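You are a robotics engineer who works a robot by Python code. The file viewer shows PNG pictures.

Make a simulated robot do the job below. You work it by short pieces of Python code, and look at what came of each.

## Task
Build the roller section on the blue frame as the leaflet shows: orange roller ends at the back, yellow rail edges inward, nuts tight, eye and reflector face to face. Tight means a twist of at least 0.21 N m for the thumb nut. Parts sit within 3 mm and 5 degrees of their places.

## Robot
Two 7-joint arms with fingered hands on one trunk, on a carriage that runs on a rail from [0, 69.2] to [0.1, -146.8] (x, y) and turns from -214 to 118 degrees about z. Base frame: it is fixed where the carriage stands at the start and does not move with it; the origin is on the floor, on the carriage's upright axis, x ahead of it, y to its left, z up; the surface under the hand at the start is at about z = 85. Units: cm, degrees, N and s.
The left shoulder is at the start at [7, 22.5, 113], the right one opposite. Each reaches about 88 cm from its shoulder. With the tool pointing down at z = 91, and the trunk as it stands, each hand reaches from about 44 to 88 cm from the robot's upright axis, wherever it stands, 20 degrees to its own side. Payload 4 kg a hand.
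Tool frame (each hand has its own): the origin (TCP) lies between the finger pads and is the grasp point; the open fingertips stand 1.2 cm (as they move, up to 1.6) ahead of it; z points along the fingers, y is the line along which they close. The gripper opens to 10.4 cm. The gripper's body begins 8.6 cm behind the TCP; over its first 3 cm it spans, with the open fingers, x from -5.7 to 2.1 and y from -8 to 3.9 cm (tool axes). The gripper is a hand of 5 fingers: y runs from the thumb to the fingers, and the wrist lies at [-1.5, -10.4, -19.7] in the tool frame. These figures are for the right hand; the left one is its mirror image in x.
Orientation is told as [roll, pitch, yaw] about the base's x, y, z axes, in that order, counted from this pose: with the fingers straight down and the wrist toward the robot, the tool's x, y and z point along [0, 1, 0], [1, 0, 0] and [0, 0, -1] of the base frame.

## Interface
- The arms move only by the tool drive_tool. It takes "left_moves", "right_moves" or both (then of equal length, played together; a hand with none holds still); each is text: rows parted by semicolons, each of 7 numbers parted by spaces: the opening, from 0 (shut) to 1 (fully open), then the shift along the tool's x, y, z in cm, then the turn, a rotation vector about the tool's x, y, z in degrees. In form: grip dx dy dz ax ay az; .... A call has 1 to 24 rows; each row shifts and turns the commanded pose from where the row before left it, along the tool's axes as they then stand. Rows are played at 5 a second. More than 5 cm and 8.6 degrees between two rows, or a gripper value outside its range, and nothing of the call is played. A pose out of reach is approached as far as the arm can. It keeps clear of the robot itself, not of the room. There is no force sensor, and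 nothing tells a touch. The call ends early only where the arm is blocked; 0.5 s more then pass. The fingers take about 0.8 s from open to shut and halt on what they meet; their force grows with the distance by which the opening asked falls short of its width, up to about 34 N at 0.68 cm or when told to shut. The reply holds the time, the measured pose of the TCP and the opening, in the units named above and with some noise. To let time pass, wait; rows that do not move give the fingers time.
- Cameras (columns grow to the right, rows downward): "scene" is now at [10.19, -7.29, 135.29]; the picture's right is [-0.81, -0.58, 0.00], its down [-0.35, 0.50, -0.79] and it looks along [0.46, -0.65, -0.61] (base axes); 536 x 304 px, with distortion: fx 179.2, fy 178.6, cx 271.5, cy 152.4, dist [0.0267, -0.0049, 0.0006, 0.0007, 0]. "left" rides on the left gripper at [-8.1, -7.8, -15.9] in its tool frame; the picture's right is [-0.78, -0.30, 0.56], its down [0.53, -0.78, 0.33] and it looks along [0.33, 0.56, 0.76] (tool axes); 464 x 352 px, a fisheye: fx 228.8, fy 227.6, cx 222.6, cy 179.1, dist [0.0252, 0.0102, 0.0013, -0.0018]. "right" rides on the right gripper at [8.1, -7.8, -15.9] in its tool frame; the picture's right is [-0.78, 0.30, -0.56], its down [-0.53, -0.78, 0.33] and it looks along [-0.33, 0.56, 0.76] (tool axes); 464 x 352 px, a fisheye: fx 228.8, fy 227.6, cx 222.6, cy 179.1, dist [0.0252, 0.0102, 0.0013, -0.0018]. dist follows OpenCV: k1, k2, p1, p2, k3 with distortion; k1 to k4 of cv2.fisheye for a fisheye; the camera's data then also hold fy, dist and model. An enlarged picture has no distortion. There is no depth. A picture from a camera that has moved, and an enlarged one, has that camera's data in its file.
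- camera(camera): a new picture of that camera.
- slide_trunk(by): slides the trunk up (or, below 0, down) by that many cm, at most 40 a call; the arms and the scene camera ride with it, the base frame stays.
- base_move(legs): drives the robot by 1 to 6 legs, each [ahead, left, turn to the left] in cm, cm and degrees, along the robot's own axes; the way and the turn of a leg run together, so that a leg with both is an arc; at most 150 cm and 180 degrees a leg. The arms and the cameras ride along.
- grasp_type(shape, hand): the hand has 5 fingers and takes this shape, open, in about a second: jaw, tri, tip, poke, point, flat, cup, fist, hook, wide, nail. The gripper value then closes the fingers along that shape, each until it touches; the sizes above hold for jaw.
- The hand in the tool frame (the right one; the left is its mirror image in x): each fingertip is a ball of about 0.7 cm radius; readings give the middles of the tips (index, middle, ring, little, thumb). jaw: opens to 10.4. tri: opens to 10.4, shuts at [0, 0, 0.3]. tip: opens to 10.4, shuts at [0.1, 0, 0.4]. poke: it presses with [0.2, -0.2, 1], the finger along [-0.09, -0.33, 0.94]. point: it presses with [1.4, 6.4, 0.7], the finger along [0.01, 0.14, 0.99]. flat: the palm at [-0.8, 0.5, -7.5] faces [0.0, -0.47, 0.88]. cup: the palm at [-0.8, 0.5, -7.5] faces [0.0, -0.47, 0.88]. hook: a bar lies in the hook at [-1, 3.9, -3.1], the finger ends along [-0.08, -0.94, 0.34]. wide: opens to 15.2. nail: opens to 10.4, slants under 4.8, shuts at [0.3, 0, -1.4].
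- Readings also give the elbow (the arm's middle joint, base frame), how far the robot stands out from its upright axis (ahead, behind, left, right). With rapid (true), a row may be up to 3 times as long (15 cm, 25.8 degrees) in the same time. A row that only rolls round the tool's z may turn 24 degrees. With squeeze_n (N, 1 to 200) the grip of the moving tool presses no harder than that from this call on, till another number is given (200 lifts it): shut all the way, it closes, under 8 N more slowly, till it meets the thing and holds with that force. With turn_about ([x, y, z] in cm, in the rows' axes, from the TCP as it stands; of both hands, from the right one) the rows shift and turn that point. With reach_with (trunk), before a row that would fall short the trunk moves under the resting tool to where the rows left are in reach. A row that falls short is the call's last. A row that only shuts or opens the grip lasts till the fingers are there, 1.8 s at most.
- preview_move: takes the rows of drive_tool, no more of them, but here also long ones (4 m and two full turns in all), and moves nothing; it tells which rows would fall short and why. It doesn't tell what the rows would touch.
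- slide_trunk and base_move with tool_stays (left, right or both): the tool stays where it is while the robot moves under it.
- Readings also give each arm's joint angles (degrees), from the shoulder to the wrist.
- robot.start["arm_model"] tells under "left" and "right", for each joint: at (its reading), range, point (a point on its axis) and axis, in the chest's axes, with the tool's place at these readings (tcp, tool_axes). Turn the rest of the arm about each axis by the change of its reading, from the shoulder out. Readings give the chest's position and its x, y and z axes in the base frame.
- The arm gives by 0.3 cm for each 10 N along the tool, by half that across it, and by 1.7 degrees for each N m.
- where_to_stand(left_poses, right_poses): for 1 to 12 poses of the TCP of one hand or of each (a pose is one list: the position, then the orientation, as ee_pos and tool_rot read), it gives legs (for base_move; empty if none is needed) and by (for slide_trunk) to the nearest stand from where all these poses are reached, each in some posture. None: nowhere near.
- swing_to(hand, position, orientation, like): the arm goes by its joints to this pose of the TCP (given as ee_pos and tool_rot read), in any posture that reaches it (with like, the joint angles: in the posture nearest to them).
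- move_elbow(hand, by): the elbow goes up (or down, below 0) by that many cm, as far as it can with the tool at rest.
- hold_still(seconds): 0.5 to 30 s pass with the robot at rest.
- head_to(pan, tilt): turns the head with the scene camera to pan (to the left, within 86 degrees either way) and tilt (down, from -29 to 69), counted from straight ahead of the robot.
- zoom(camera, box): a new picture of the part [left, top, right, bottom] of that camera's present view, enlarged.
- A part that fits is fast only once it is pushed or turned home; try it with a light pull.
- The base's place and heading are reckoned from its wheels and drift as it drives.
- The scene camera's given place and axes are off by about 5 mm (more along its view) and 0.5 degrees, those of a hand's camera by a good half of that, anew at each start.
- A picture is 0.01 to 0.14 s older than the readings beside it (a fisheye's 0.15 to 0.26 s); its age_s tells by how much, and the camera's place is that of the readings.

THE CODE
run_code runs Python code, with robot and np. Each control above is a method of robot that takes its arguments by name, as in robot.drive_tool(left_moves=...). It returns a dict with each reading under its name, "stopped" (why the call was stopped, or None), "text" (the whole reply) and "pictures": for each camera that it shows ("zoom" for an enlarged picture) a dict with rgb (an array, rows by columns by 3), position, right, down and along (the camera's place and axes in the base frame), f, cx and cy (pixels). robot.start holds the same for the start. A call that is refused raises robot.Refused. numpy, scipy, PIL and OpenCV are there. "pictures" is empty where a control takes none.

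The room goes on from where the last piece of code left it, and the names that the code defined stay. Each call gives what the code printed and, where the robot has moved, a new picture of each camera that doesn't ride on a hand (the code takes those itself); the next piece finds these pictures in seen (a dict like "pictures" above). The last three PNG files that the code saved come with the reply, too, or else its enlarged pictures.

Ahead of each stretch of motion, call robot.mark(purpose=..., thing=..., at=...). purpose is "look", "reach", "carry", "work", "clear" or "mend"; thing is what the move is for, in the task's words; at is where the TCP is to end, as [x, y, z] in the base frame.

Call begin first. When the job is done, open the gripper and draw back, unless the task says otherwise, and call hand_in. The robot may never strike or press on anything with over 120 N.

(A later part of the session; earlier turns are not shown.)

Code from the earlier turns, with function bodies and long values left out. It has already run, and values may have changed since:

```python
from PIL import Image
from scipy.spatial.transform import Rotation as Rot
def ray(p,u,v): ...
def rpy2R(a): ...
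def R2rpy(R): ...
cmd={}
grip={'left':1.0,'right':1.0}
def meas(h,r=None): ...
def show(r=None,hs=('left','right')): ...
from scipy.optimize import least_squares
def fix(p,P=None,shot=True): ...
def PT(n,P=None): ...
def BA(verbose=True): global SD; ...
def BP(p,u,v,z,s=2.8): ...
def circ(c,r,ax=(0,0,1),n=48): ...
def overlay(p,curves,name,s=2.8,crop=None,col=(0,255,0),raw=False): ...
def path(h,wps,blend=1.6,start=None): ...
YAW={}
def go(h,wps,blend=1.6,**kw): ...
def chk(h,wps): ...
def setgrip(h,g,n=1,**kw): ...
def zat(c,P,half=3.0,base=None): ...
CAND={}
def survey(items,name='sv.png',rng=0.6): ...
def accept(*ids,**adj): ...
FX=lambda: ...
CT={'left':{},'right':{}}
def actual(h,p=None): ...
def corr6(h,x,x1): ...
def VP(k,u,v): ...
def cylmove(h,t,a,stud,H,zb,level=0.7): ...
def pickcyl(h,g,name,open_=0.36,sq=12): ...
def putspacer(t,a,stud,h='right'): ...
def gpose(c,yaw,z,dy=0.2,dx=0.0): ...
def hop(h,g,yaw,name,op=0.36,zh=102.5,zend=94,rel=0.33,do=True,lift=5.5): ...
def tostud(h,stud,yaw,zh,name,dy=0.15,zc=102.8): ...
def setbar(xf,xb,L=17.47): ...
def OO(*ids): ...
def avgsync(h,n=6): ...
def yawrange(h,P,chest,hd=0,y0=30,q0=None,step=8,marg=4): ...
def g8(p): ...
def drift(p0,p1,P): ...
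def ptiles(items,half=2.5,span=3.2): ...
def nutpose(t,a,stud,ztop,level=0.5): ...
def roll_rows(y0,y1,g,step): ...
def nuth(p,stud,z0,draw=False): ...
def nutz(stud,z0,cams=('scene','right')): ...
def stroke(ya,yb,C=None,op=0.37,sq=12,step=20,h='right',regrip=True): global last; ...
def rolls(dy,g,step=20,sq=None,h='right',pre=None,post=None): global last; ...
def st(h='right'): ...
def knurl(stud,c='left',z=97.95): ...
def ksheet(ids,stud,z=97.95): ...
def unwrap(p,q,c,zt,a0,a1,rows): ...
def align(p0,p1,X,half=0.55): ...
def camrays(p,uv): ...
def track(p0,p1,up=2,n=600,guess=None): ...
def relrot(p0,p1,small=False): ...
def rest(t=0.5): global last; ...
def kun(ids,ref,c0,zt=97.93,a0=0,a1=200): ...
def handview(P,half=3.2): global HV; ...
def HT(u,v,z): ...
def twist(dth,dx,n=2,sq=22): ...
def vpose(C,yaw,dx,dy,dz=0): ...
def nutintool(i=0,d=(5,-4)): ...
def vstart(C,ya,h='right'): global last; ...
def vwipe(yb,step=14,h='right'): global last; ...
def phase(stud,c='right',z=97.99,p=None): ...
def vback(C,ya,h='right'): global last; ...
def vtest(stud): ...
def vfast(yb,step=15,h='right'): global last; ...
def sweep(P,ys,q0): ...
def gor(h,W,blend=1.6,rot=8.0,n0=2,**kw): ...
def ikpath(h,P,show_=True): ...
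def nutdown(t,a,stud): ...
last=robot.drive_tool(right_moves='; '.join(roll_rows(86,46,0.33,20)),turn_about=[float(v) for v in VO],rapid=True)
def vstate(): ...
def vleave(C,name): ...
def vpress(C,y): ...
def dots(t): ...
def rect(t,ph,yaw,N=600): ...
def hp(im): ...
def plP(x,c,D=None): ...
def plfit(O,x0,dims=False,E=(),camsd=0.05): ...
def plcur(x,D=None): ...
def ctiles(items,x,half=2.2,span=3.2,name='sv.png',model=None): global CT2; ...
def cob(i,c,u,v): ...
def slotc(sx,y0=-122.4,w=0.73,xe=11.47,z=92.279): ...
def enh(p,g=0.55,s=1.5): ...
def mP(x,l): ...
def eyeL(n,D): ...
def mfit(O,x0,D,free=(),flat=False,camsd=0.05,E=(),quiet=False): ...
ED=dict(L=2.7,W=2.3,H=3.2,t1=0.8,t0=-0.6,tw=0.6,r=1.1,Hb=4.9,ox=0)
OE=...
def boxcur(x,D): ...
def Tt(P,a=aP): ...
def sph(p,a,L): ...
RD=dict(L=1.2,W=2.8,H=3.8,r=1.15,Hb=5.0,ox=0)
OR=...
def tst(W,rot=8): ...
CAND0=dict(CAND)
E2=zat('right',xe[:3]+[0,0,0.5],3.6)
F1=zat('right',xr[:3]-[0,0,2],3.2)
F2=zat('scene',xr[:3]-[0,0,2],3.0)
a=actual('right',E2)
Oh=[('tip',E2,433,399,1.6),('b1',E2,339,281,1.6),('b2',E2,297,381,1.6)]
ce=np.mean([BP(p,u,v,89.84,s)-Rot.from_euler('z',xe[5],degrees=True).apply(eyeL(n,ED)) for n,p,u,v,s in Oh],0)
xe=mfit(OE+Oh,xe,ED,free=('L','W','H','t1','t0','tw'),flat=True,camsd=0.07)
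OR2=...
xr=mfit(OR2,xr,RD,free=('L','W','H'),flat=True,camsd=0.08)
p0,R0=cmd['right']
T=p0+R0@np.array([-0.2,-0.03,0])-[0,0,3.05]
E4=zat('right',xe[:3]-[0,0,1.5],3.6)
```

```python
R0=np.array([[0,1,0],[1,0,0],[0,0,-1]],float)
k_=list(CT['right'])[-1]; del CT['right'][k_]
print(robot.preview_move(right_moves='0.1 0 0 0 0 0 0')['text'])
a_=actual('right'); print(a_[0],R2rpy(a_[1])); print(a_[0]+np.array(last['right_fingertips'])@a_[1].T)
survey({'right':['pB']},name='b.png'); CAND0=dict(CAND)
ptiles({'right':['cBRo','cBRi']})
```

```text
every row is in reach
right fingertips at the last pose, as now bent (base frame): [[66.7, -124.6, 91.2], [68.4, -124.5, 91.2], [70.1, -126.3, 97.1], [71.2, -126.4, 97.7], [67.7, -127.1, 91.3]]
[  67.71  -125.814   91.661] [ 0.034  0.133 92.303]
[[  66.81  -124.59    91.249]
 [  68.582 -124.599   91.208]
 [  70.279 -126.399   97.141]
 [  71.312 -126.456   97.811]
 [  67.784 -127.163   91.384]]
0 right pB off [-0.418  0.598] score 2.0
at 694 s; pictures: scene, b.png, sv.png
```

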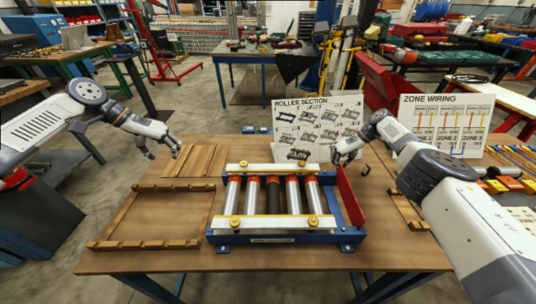

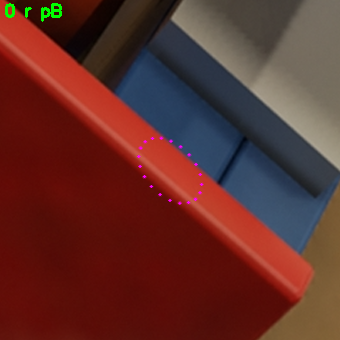

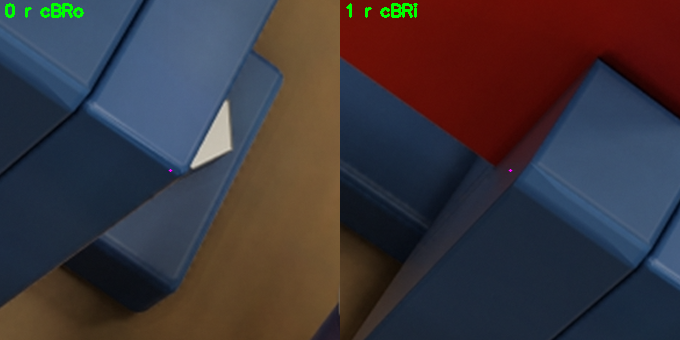

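```python
cmd['right']=(np.array([67.36,-126.0,91.7]),rpy2R([0.0,0.15,92.3])); YAW['right']=92.3; grip['right']=0.1
print(T)
Th=T+[0,0,2.3]
W=[(Th,[0,0,51.15],0.32)]
print(chk('right',W)); ikpath('right',path('right',W))
robot.mark(purpose='mend',thing='eye',at=Th.tolist())
gor('right',W); show(hs=['right']); st()
E2=zat('right',xe[:3]+[0,0,0.5],3.6); a=actual('right',E2); tp=np.array(last['right_fingertips'])[[0,1,4]]
overlay(E2,boxcur(xe,ED)+sph(E2,a,[(t,0.72) for t in tp]),'a.png',2)
```

```text
[  67.439 -126.1     89.55 ]
every row is in reach
right fingertips at the last pose, as now bent (base frame): [[67.8, -124.4, 91.3], [69.1, -125.5, 91.3], [69.2, -128.0, 97.2], [70.0, -128.7, 97.8], [66.9, -126.9, 91.4]]
min [  65.   28.  -73.   25.   96.  -87.  -97.    0.   31. -141.  113.] 
max [  76.   45.  -64.   62.  113.  -60.  -44.    0.   37. -132.  116.] 
end [  65.   45.  -64.   62.   96.  -60.  -44.    0.   31. -141.  113.] step [ 3.  5.  3. 10.  4.  6. 10.]
right [67.7, -125.77, 91.6] [0.3, -0.2, 51.2] gap 3.2 J [73.0, 44.0, -80.0, 60.0, 107.0, -54.0, -47.0] elb [31.0, -142.0, 116.0]
t 695.4 base [-0.12, -96.33, -0.7] chest [0.04, -96.06, 123.31]
yaw 51.15 lag [ 0.26  0.33 -0.25] [ 0.28  0.32 -0.13] rot [ 0.3  -0.2   0.05] [ 0.31 -0.11 -0.03] gap 3.2 [[0.84, 2.32, 0.43], [-0.87, 2.28, 0.38], [-0.06, -2.5, 0.31]]
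at 695 s; pictures: scene, a.png
```

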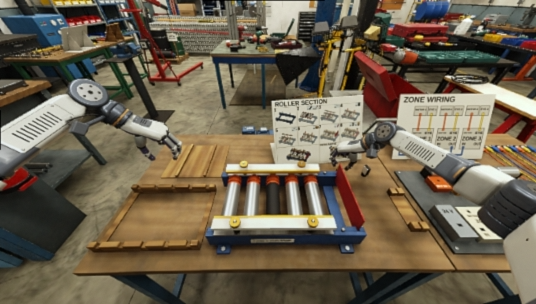

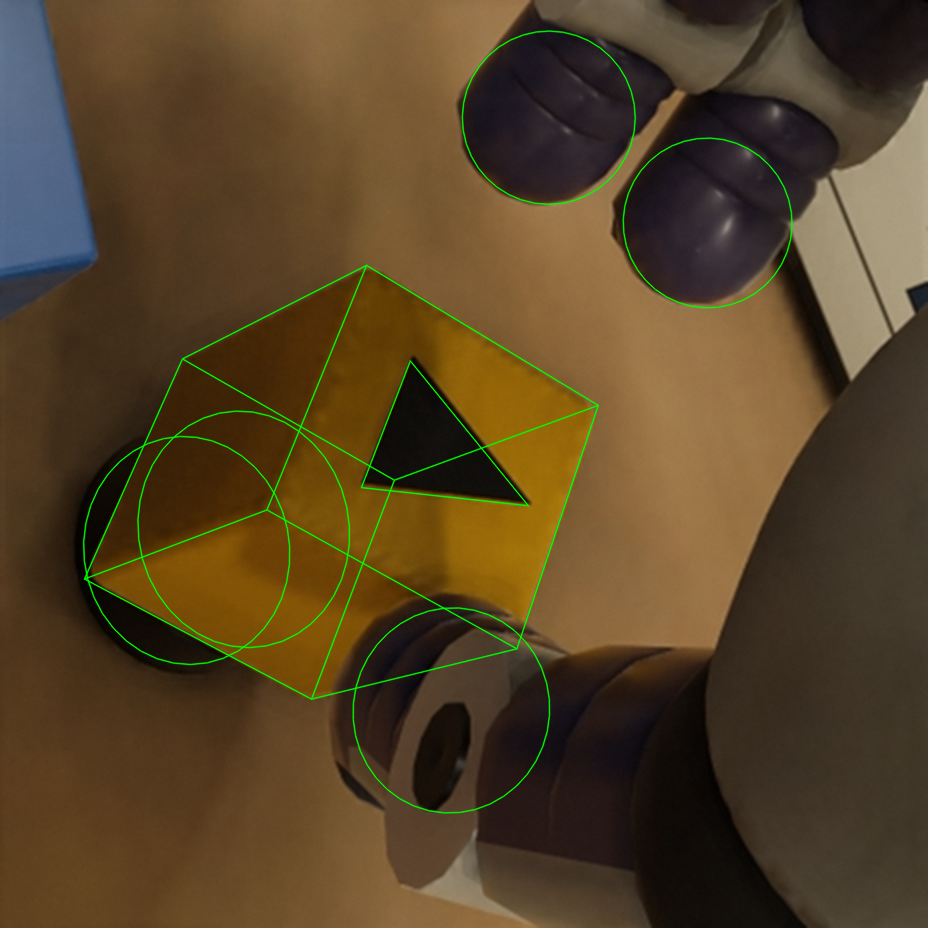

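```python
Oh=[('tip',E2,532,505,2),('b1',E2,413,356,2),('b2',E2,362,486,2)]
ce=np.mean([BP(p_,u,v,89.84,s_)-Rot.from_euler('z',xe[5],degrees=True).apply(eyeL(n,ED)) for n,p_,u,v,s_ in Oh],0); rel=(ce-a[0])@a[1]; print(rel)
pc,Rc=cmd['right']; T=pc+Rc@np.array([rel[0]+0.03,rel[1]+0.09,0])-[0,0,rel[2]+0.45]; print(T)
robot.mark(purpose='reach',thing='eye',at=T.tolist())
go('right',[(T+[0,0,1.5],None,0.32,1.0),(T,None,0.31,0.8)],blend=0.3)
print(meas('right')[0]-T)
if np.linalg.norm(meas('right')[0]-T)<0.7:
    setgrip('right',0.1,squeeze_n=10); rest(0.5)
st()
E4=zat('right',xe[:3]-[0,0,1.5],3.6); overlay(E4,boxcur(xe,ED),'a.png',2)
```

```text
[ 0.012 -0.094  1.875]
[  67.404 -126.077   89.525]
[ 0.366  0.287 -0.045]
yaw 51.15 lag [ 0.37  0.29 -0.04] [ 0.32  0.3  -0.02] rot [ 0.2  -0.2   0.15] [ 0.34 -0.11  0.12] gap 2.04 [[0.9, 1.55, 0.44], [-0.8, 1.58, 0.46], [0.02, -1.76, 0.31]]
at 698 s; pictures: scene, a.png
```

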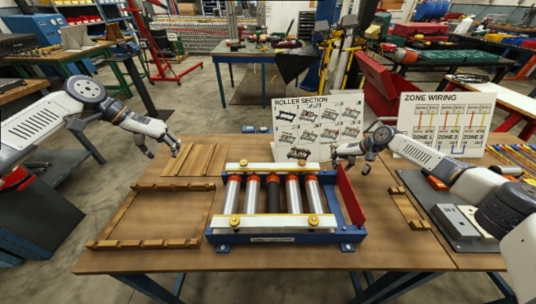

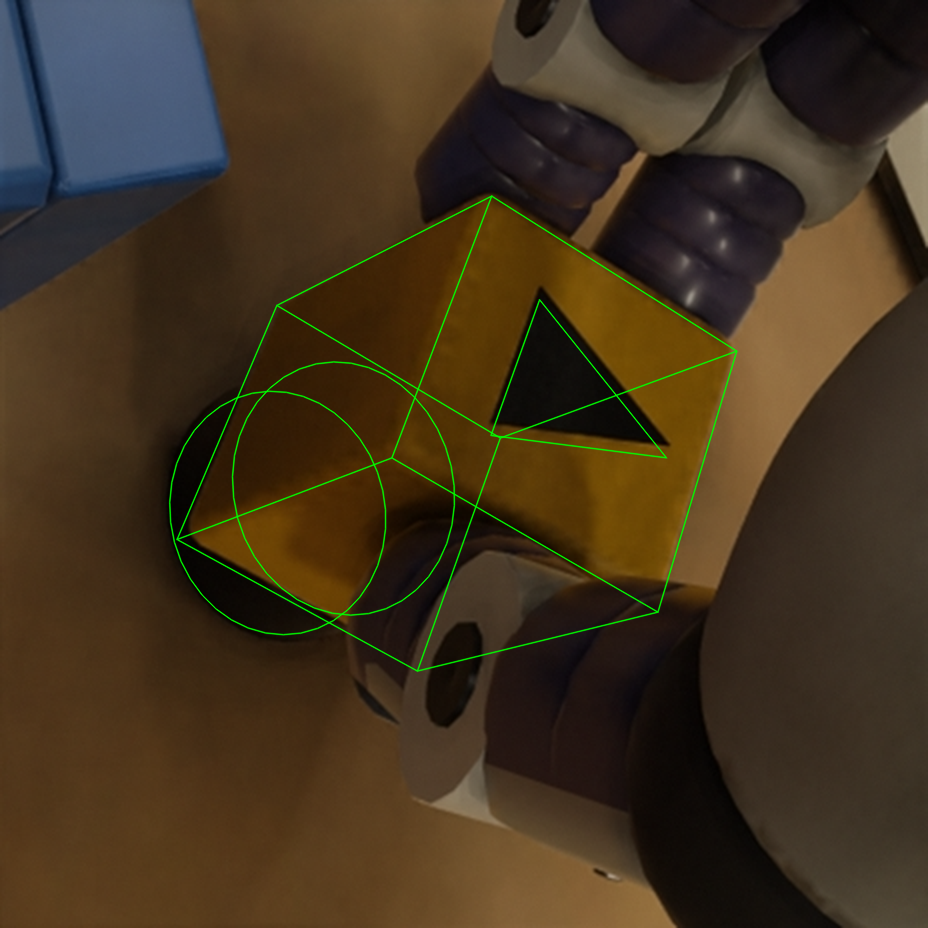

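```python
p0=cmd['right'][0].copy(); pF=PT('pF')
Th=np.array([pF[0]-0.3,pF[1]-0.15,p0[2]+93.95-84.95])
W=[(p0+[0,0,1.0],None,0.1,0.8),(p0+[0,0,8],None,0.1,2.6),(p0+[-2.0,0.5,14.8],[0,0,56],0.1,3.2),(np.r_[Th[0]+3.0,Th[1]-0.2,104.3],[0,0,89.9],0.1,3.6),(Th+[0,0,2.6],None,0.1,2.0),(Th,None,0.1,1.0)]
print(chk('right',W)); P=path('right',W); ikpath('right',P)
print(np.round([p_[0] for p_ in P],1).tolist())
```

```text
every row is in reach
right fingertips at the last pose, as now bent (base frame): [[38.7, -116.0, 98.1], [40.4, -116.0, 98.1], [42.0, -118.3, 104.9], [43.2, -118.3, 105.4], [39.6, -119.4, 98.2]]
min [  58.   46.  -77.   61.   99.  -74.  -48.    0.   18. -150.  114.] 
max [  77.   73.  -61.  122.  112.  -54.  -39.    0.   31. -141.  118.] 
end [  58.   73.  -62.  122.  107.  -66.  -48.    0.   18. -150.  117.] step [2. 3. 2. 7. 2. 4. 2.]
[[67.4, -126.1, 89.8], [67.4, -126.1, 90.7], [67.4, -126.1, 92.7], [67.4, -126.1, 95.2], [67.2, -126.0, 97.8], [66.5, -125.8, 100.7], [65.3, -125.5, 103.3], [62.8, -124.7, 104.3], [59.6, -123.7, 104.3], [56.3, -122.6, 104.3], [53.0, -121.5, 104.3], [49.7, -120.4, 104.3], [46.4, -119.3, 104.3], [43.3, -118.4, 104.1], [41.4, -117.9, 103.2], [40.1, -117.9, 101.8], [39.4, -117.8, 100.6], [39.4, -117.8, 99.7], [39.4, -117.8, 98.8], [39.4, -117.8, 98.5]]
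at 698 s; pictures: scene
```

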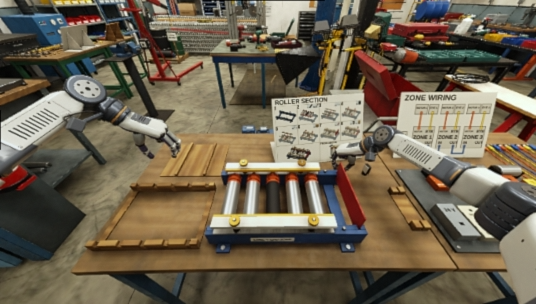

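```python
robot.mark(purpose='carry',thing='eye',at=[float(Th[0]),float(Th[1]),96.9])
gor('right',W); show(hs=['right']); st()
xe1=np.array([pF[0],pF[1],93.95+4.89,0,0,0.07])
survey({'scene':['pB','sFR','sBR'],'right':['sFR','sBR']},name='b.png'); CAND0=dict(CAND)
ptiles({'right':['cFRo','cFRi'],'scene':['cFRo','cFRi']})
E5=zat('right',xe1[:3]-[0,0,2.8],3.6); S5=zat('scene',xe1[:3]-[0,0,2.8],3.6)
pegc=lambda P_:[circ(P_,0.38,n=40),circ(P_-[0,0,1.08],0.5,n=40)]
im1=overlay(E5,boxcur(xe1,ED)+pegc(pF),None,1.7); im2=overlay(S5,boxcur(xe1,ED)+pegc(pF),None,2.6,crop=(300,0,1100,788))
Image.fromarray(np.hstack([im1[:788],im2])).save('a.png')
```

```text
right [39.66, -117.45, 98.6] [0.1, -0.3, 90.1] gap 2.04 J [71.0, 72.0, -77.0, 121.0, 110.0, -62.0, -49.0] elb [18.0, -151.0, 119.0]
t 702.7 base [-0.12, -96.33, -0.7] chest [0.04, -96.19, 122.73]
yaw 89.90000000000002 lag [0.26 0.36 0.07] [0.45 0.26 0.06] rot [ 0.1 -0.3  0.2] [ 0.05 -0.29  0.22] gap 2.04 [[0.9, 1.55, 0.44], [-0.8, 1.58, 0.46], [0.02, -1.76, 0.31]]
0 scene pB off [-0.04   0.019] score 8.0
1 scene sFR off [-0.003 -0.009] score 10.3
2 scene sBR off [ 0.013 -0.002] score 8.4
3 right sFR off [0.204 0.131] score 7.6
4 right sBR off [ 0.652 -0.249] score 0.7
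at 703 s; pictures: scene, b.png, sv.png, a.png
```

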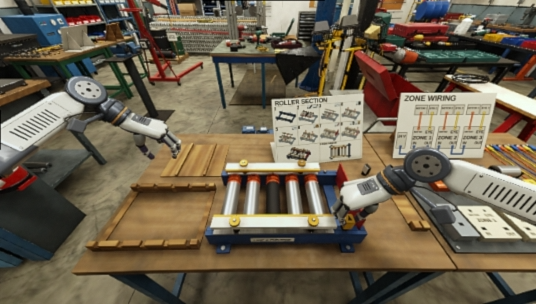

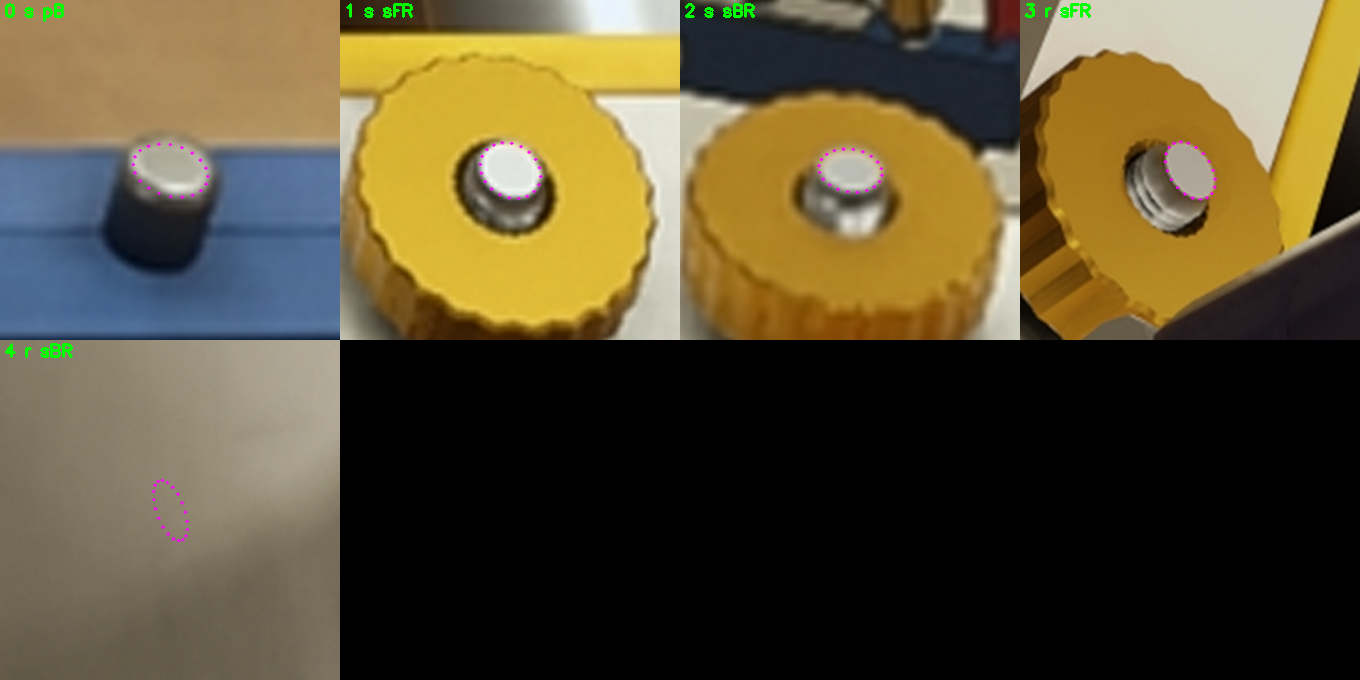

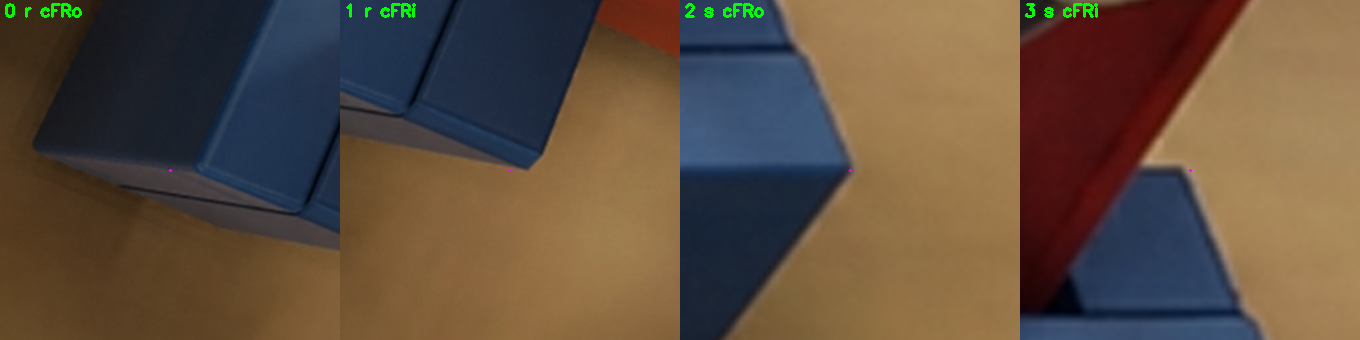

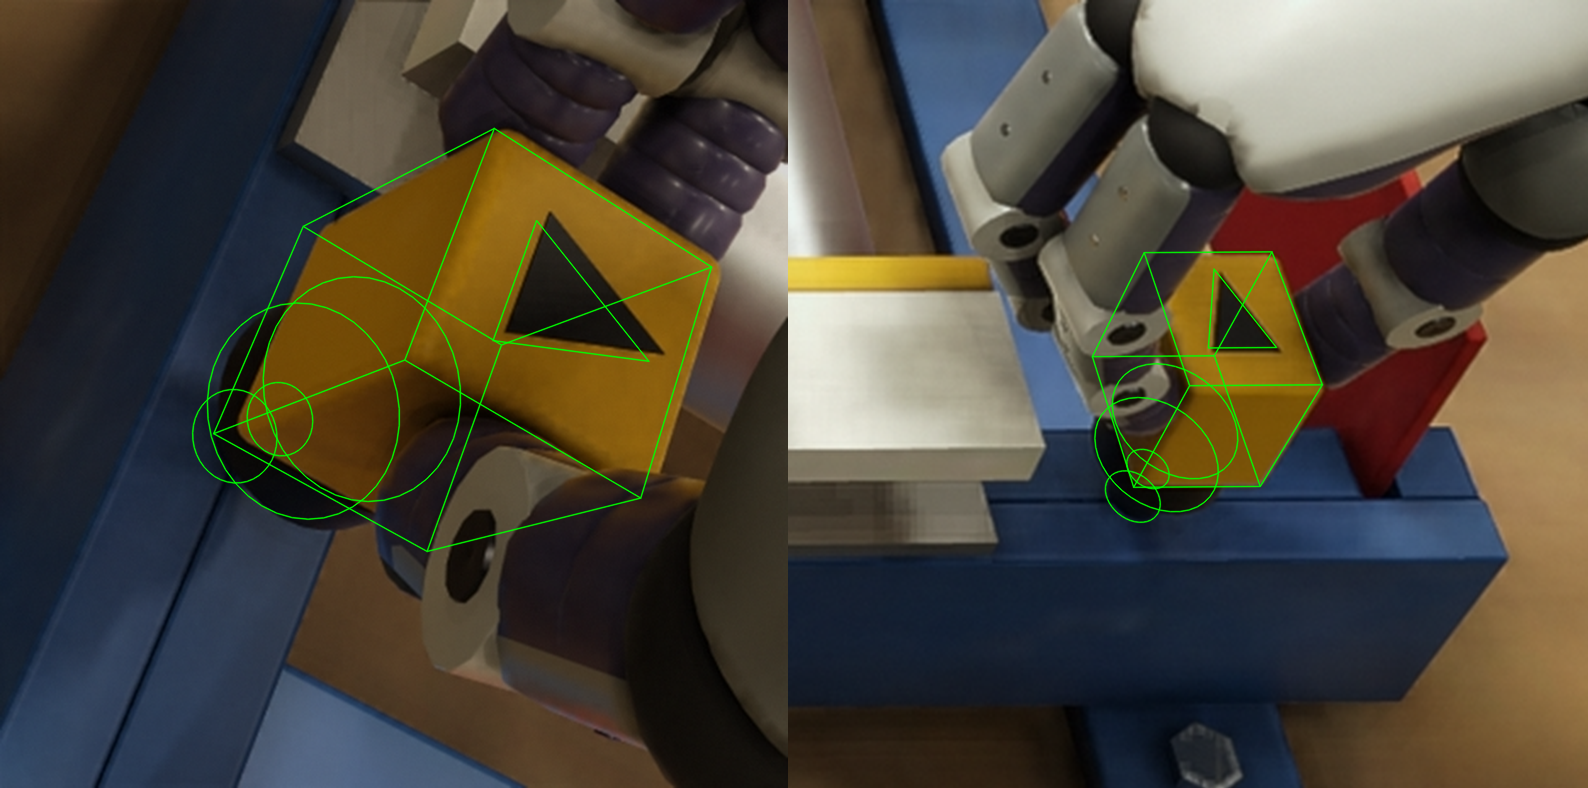

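```python
accept((0,26,1),2); CAND.clear(); CAND.update(CAND0); accept(0,1,2,3); BA(False)
S5=zat('scene',xe1[:3]-[0,0,2.5],2.0)
Image.fromarray(enh(S5,0.6,5)[100:1300,700:2000]).save('b.png'); Image.fromarray(enh(E5,0.55,2.5)).save('a.png')
```

```text
at 703 s; pictures: b.png, a.png
```

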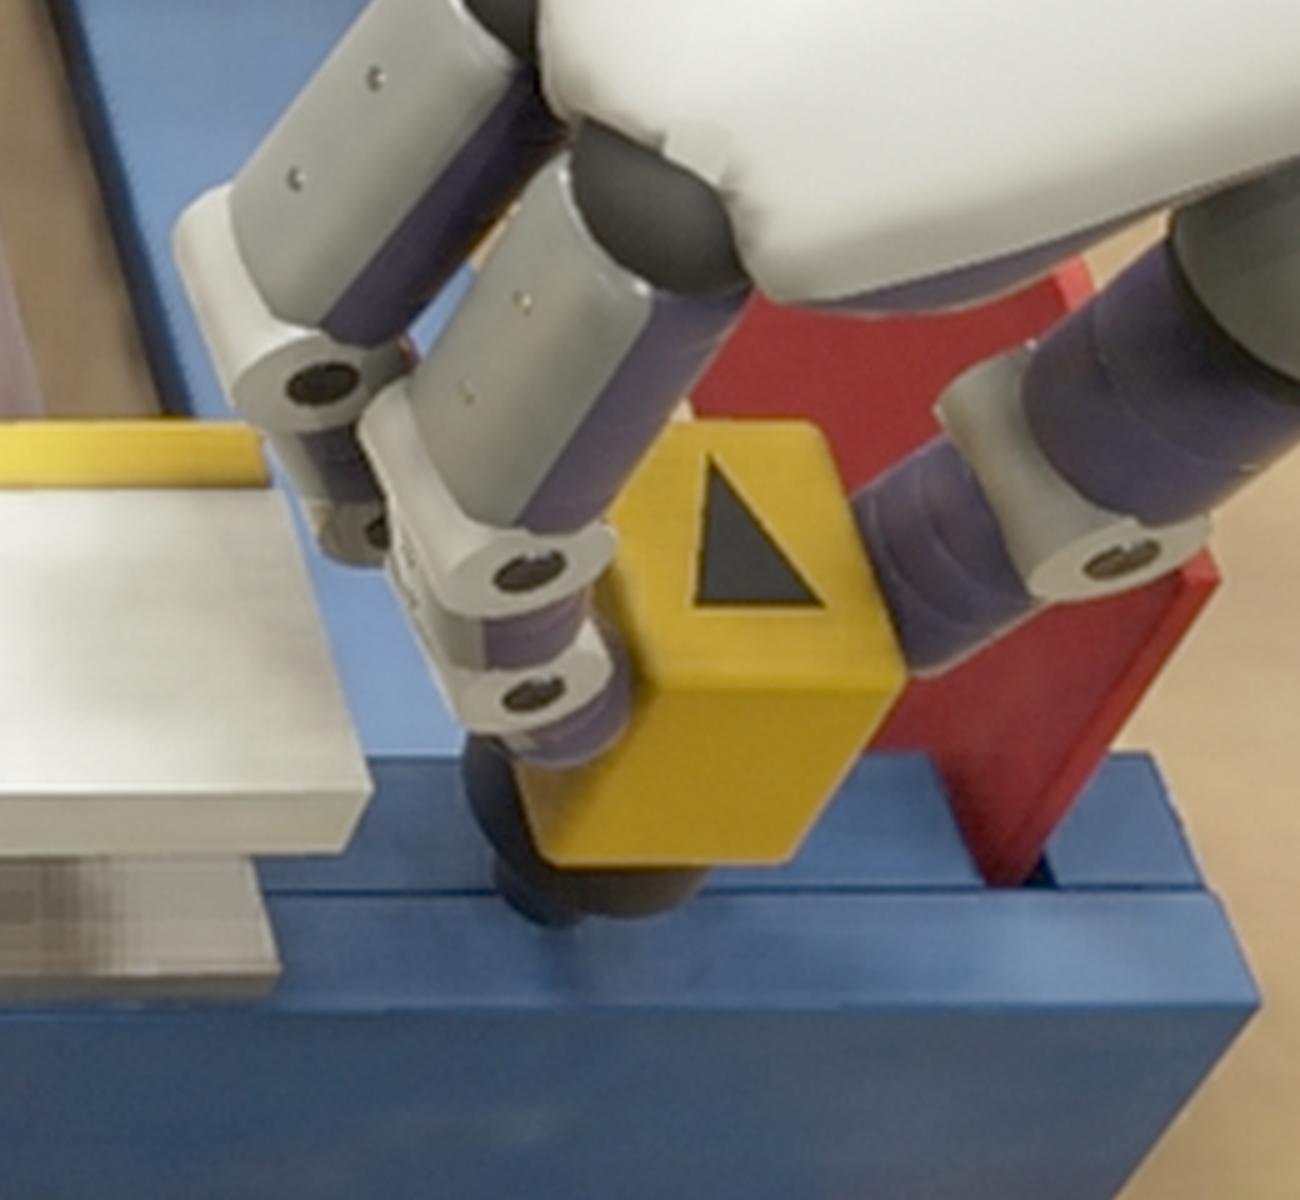

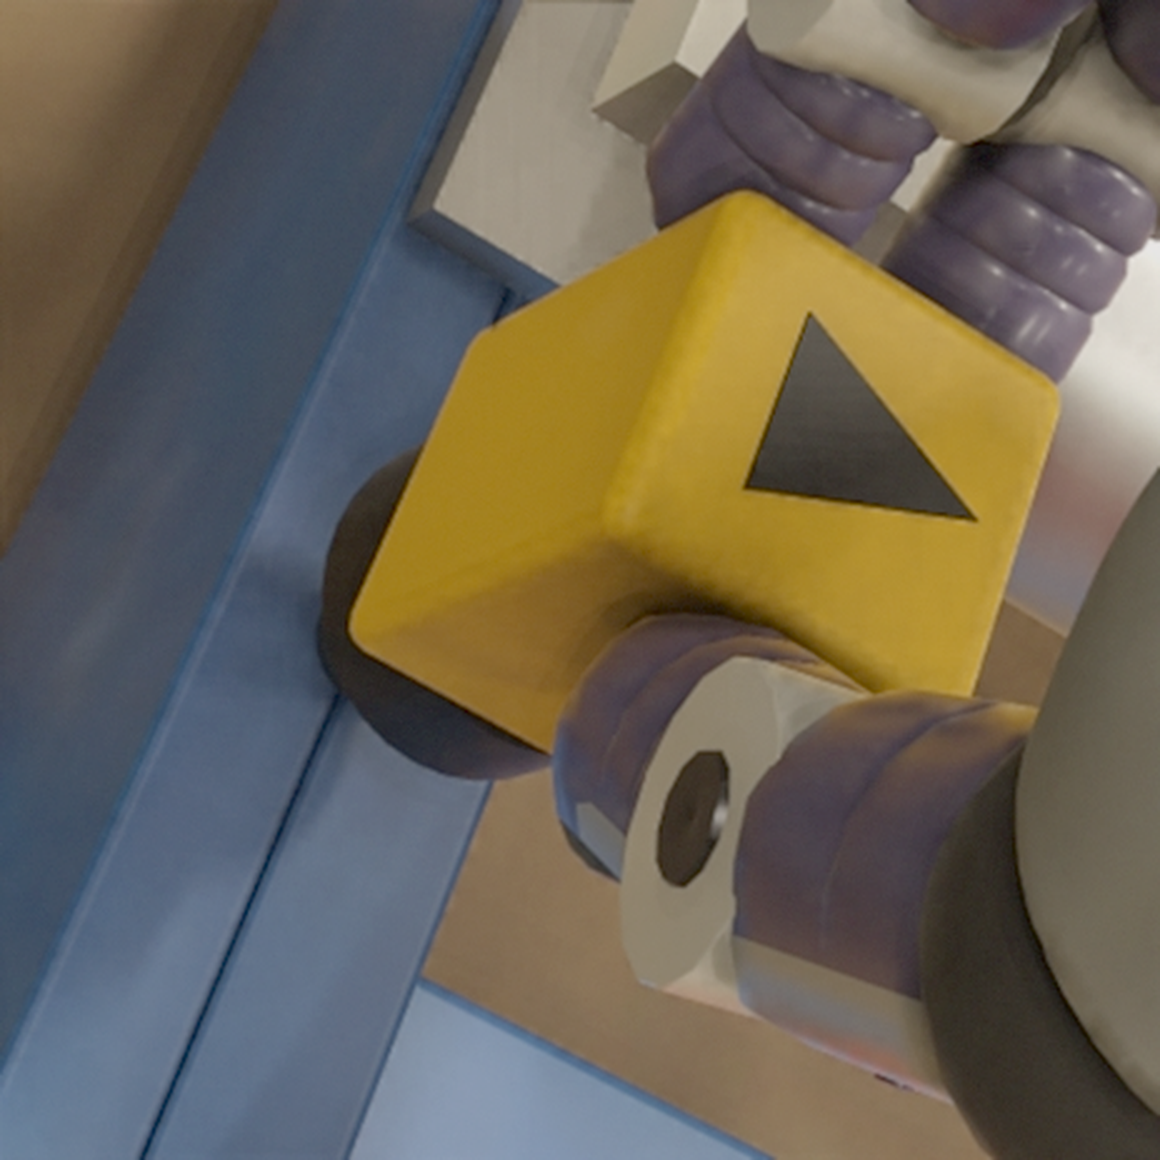

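```python
def mfit2(O,B,x0,D,free=(),flat=False,camsd=0.04):
    ks=[]; [ks.append(o[1]['shot']) for o in list(O)+list(B) if o[1]['shot'] not in ks]
    mk=lambda L:[(c,ks.index(p['shot']),fix(p)['position'],ray(fix(p),(u+.5)/s-.5,(v+.5)/s-.5)) for c,p,u,v,s in L]
    RR=mk(O); BB=mk(B); nf=len(free)
    def f(x):
        d=dict(D); d.update(zip(free,x[6:6+nf])); o3=x[6+nf:].reshape(-1,3); R=[o3.ravel()/camsd,x[3:5]/(0.01 if flat else 30),(x[6:6+nf]-[D[k] for k in free])/0.2]
        for c,i,o,w in RR: R.append(np.cross(mP(x,eyeL(c,d))-o-o3[i],w)/(0.02 if isinstance(c,str) else 0.045))
        Rm=Rot.from_euler('xyz',x[3:6],degrees=True).as_matrix()
        for c,i,o,w in BB:
            ol=(o+o3[i]-x[:3])@Rm; wl=w@Rm; z=-d['Hb'] if c=='b' else -d['H']; q=ol+wl*(z-ol[2])/wl[2]
            R.append([(np.hypot(q[0]-d['ox'],q[1])-d['r'])/0.03])
        return np.concatenate(R)
    s=least_squares(f,np.r_[x0[:6],[D[k] for k in free],np.zeros(3*len(ks))],loss='soft_l1'); x=s.x
    sd=np.sqrt(np.diag(np.linalg.pinv(s.jac.T@s.jac))); D.update(zip(free,map(float,x[6:6+nf])))
    print('pose',x[:6],'+-',sd[:6],'\n',{k:(round(D[k],2),round(float(v),2)) for k,v in zip(free,sd[6:])},'cam',np.round(x[6+nf:],2),'max res %.1f'%np.abs(s.fun[3*len(ks)+2+nf:]).max(),'\n foot',mP(x,[D['ox'],0,-D['Hb']]))
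    return x[:6]
so=lambda c,u,v:(c,S5,u+700,v+100,5); ro=lambda c,u,v:(c,E5,u,v,2.5)
O5=[so('tip',710,451),so('b1',695,607),so('b2',826,607),so((1,-1,0),818,420),so((-1,-1,0),912,680),so((-1,-1,1),790,866),so((-1,1,1),543,866),
    ro('tip',980,521),ro('b1',811,311),ro('b2',744,489),ro((-1,1,0),738,184),ro((1,1,0),1065,387),ro((-1,-1,0),607,525),ro((-1,1,1),478,335),ro((-1,-1,1),345,640)]
B5=[so('b',462,770),so('b',480,828),so('b',640,916),so('b',685,899),ro('b',322,580),ro('b',342,692),ro('b',400,752),ro('b',475,780),ro('b',360,490)]
x5=mfit2(O5,B5,xe1,ED,free=('r','ox'))
print(pF)
Image.fromarray(np.hstack([overlay(E5,boxcur(x5,ED)+pegc(pF),None,1.7)[:788],overlay(S5,boxcur(x5,ED)+pegc(pF),None,4,crop=(700,200,1500,988))])).save('a.png')
```

```text
pose [  39.552 -117.666   98.969   -0.041   -1.944   -0.436] +- [0.043 0.034 0.066 0.215 0.436 0.46 ] 
 {'r': (1.2, 0.02), 'ox': (-0.02, 0.04)} cam [-0.01 -0.01 -0.    0.01  0.01  0.  ] max res 1.2 
 foot [  39.702 -117.671   94.08 ]
[  39.702 -117.657   93.364]
at 703 s; pictures: a.png
```

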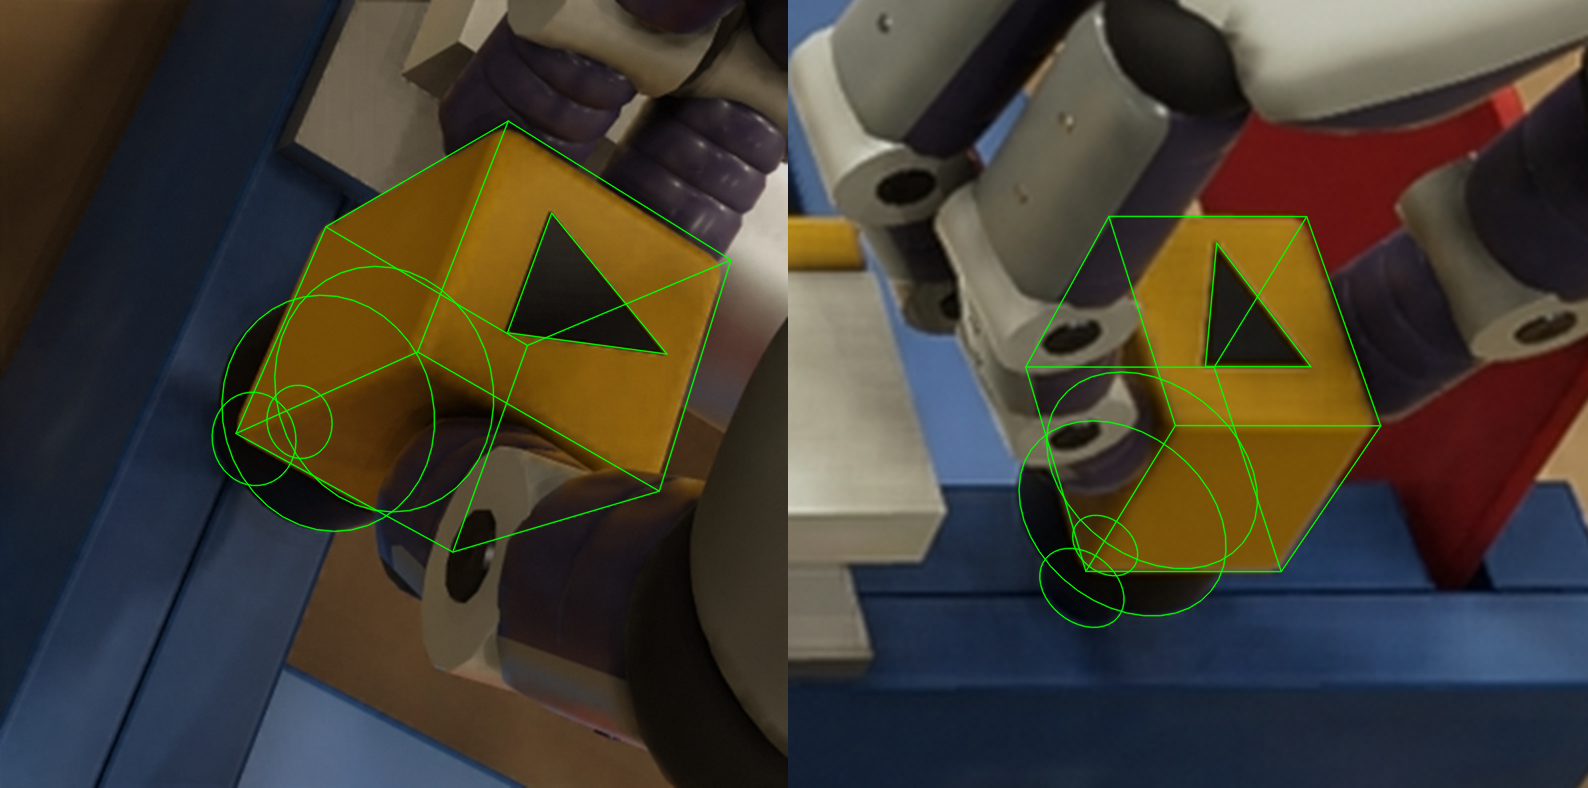

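```python
xt=x5.copy(); xt[3:]=[0,-0.4,0.0]; ft=mP(x5,[0,0,-ED['Hb']]); ft[:2]=pF[:2]+[0.0,0]; ft[2]-=0.35
xt[:3]=ft+Rot.from_euler('xyz',xt[3:],degrees=True).apply([0,0,ED['Hb']])
T,r=corr6('right',x5,xt); print(T-cmd['right'][0],r,ft)
dz=ft[2]-92.28
robot.mark(purpose='carry',thing='eye',at=(T-[0,0,dz]).tolist())
gor('right',[(T,r,0.1,0.25),(T-[0,0,dz],r,0.1,0.35)],blend=0.05); show(hs=['right']); st()
xs=np.array([pF[0],pF[1],92.28+ED['Hb'],0,0,0.07])
survey({'scene':['pB','sFR','sBR'],'right':['sFR']},name='b.png'); CAND0=dict(CAND)
ptiles({'right':['cFRo']})
E6=zat('right',xs[:3]-[0,0,2.8],3.6); S6=zat('scene',xs[:3]-[0,0,2.5],2.0)
Image.fromarray(np.hstack([overlay(E6,boxcur(xs,ED),None,1.7)[:788],overlay(S6,boxcur(xs,ED),None,4,crop=(700,200,1500,988))])).save('a.png')
```

```text
[ 0.106  0.008 -0.343] [ 1.544 -0.05  90.336] [  39.702 -117.657   93.73 ]
right [39.74, -117.53, 96.98] [1.2, -0.3, 90.5] gap 1.83 J [74.0, 72.0, -82.0, 120.0, 111.0, -61.0, -51.0] elb [19.0, -150.0, 119.0]
t 704.8 base [-0.12, -96.33, -0.7] chest [-0.05, -96.0, 122.4]
yaw 90.33611241828774 lag [0.23 0.27 0.25] [0.16 0.2  0.21] rot [ 1.2  -0.3   0.16] [ 1.17 -0.34  0.21] gap 1.83 [[0.82, 1.39, 0.38], [-0.94, 1.45, 0.31], [0.03, -1.49, 0.23]]
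0 scene pB off [-0.052  0.029] score 7.9
1 scene sFR off [ 0.007 -0.008] score 10.1
2 scene sBR off [ 0.015 -0.001] score 8.3
3 right sFR off [-0.084  0.101] score 7.1
at 705 s; pictures: scene, b.png, sv.png, a.png
```

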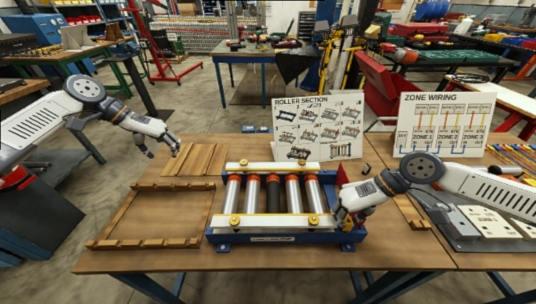

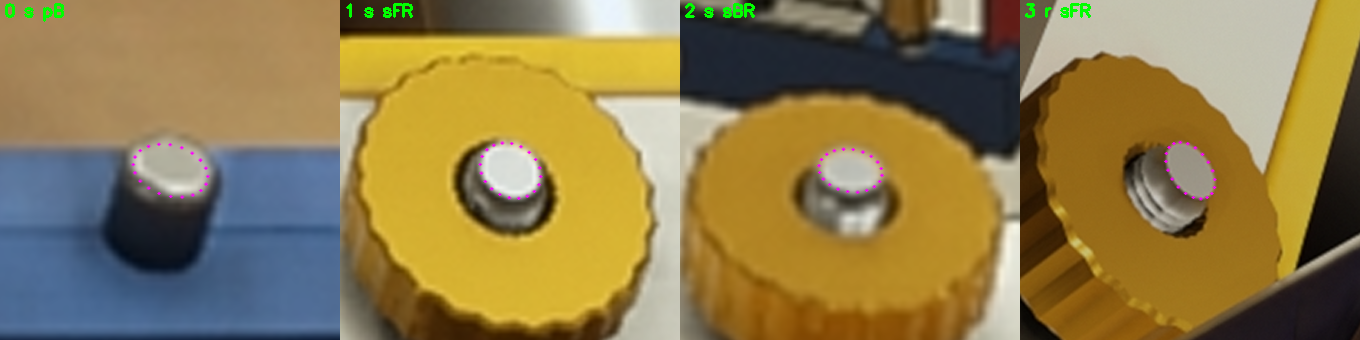

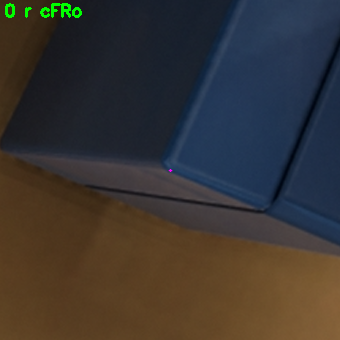

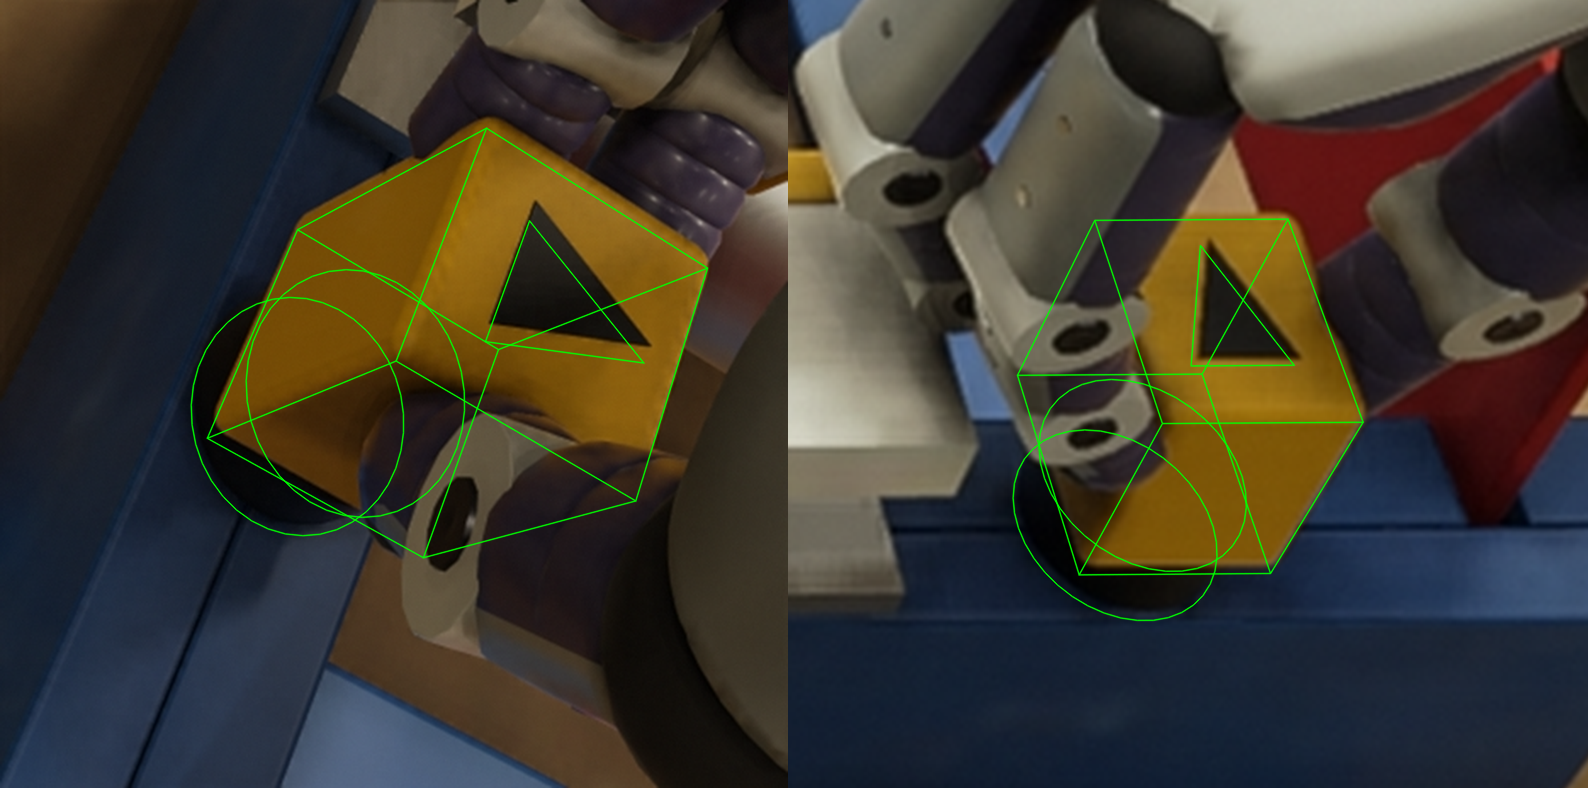

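```python
accept((0,-8,-3)); CAND.clear(); CAND.update(CAND0); accept(0,1,2,3); BA(False)
Image.fromarray(enh(S6,0.5,5)[100:1300,700:2000]).save('b.png'); Image.fromarray(enh(E6,0.5,2.5)).save('a.png')
```

```text
at 705 s; pictures: b.png, a.png
```

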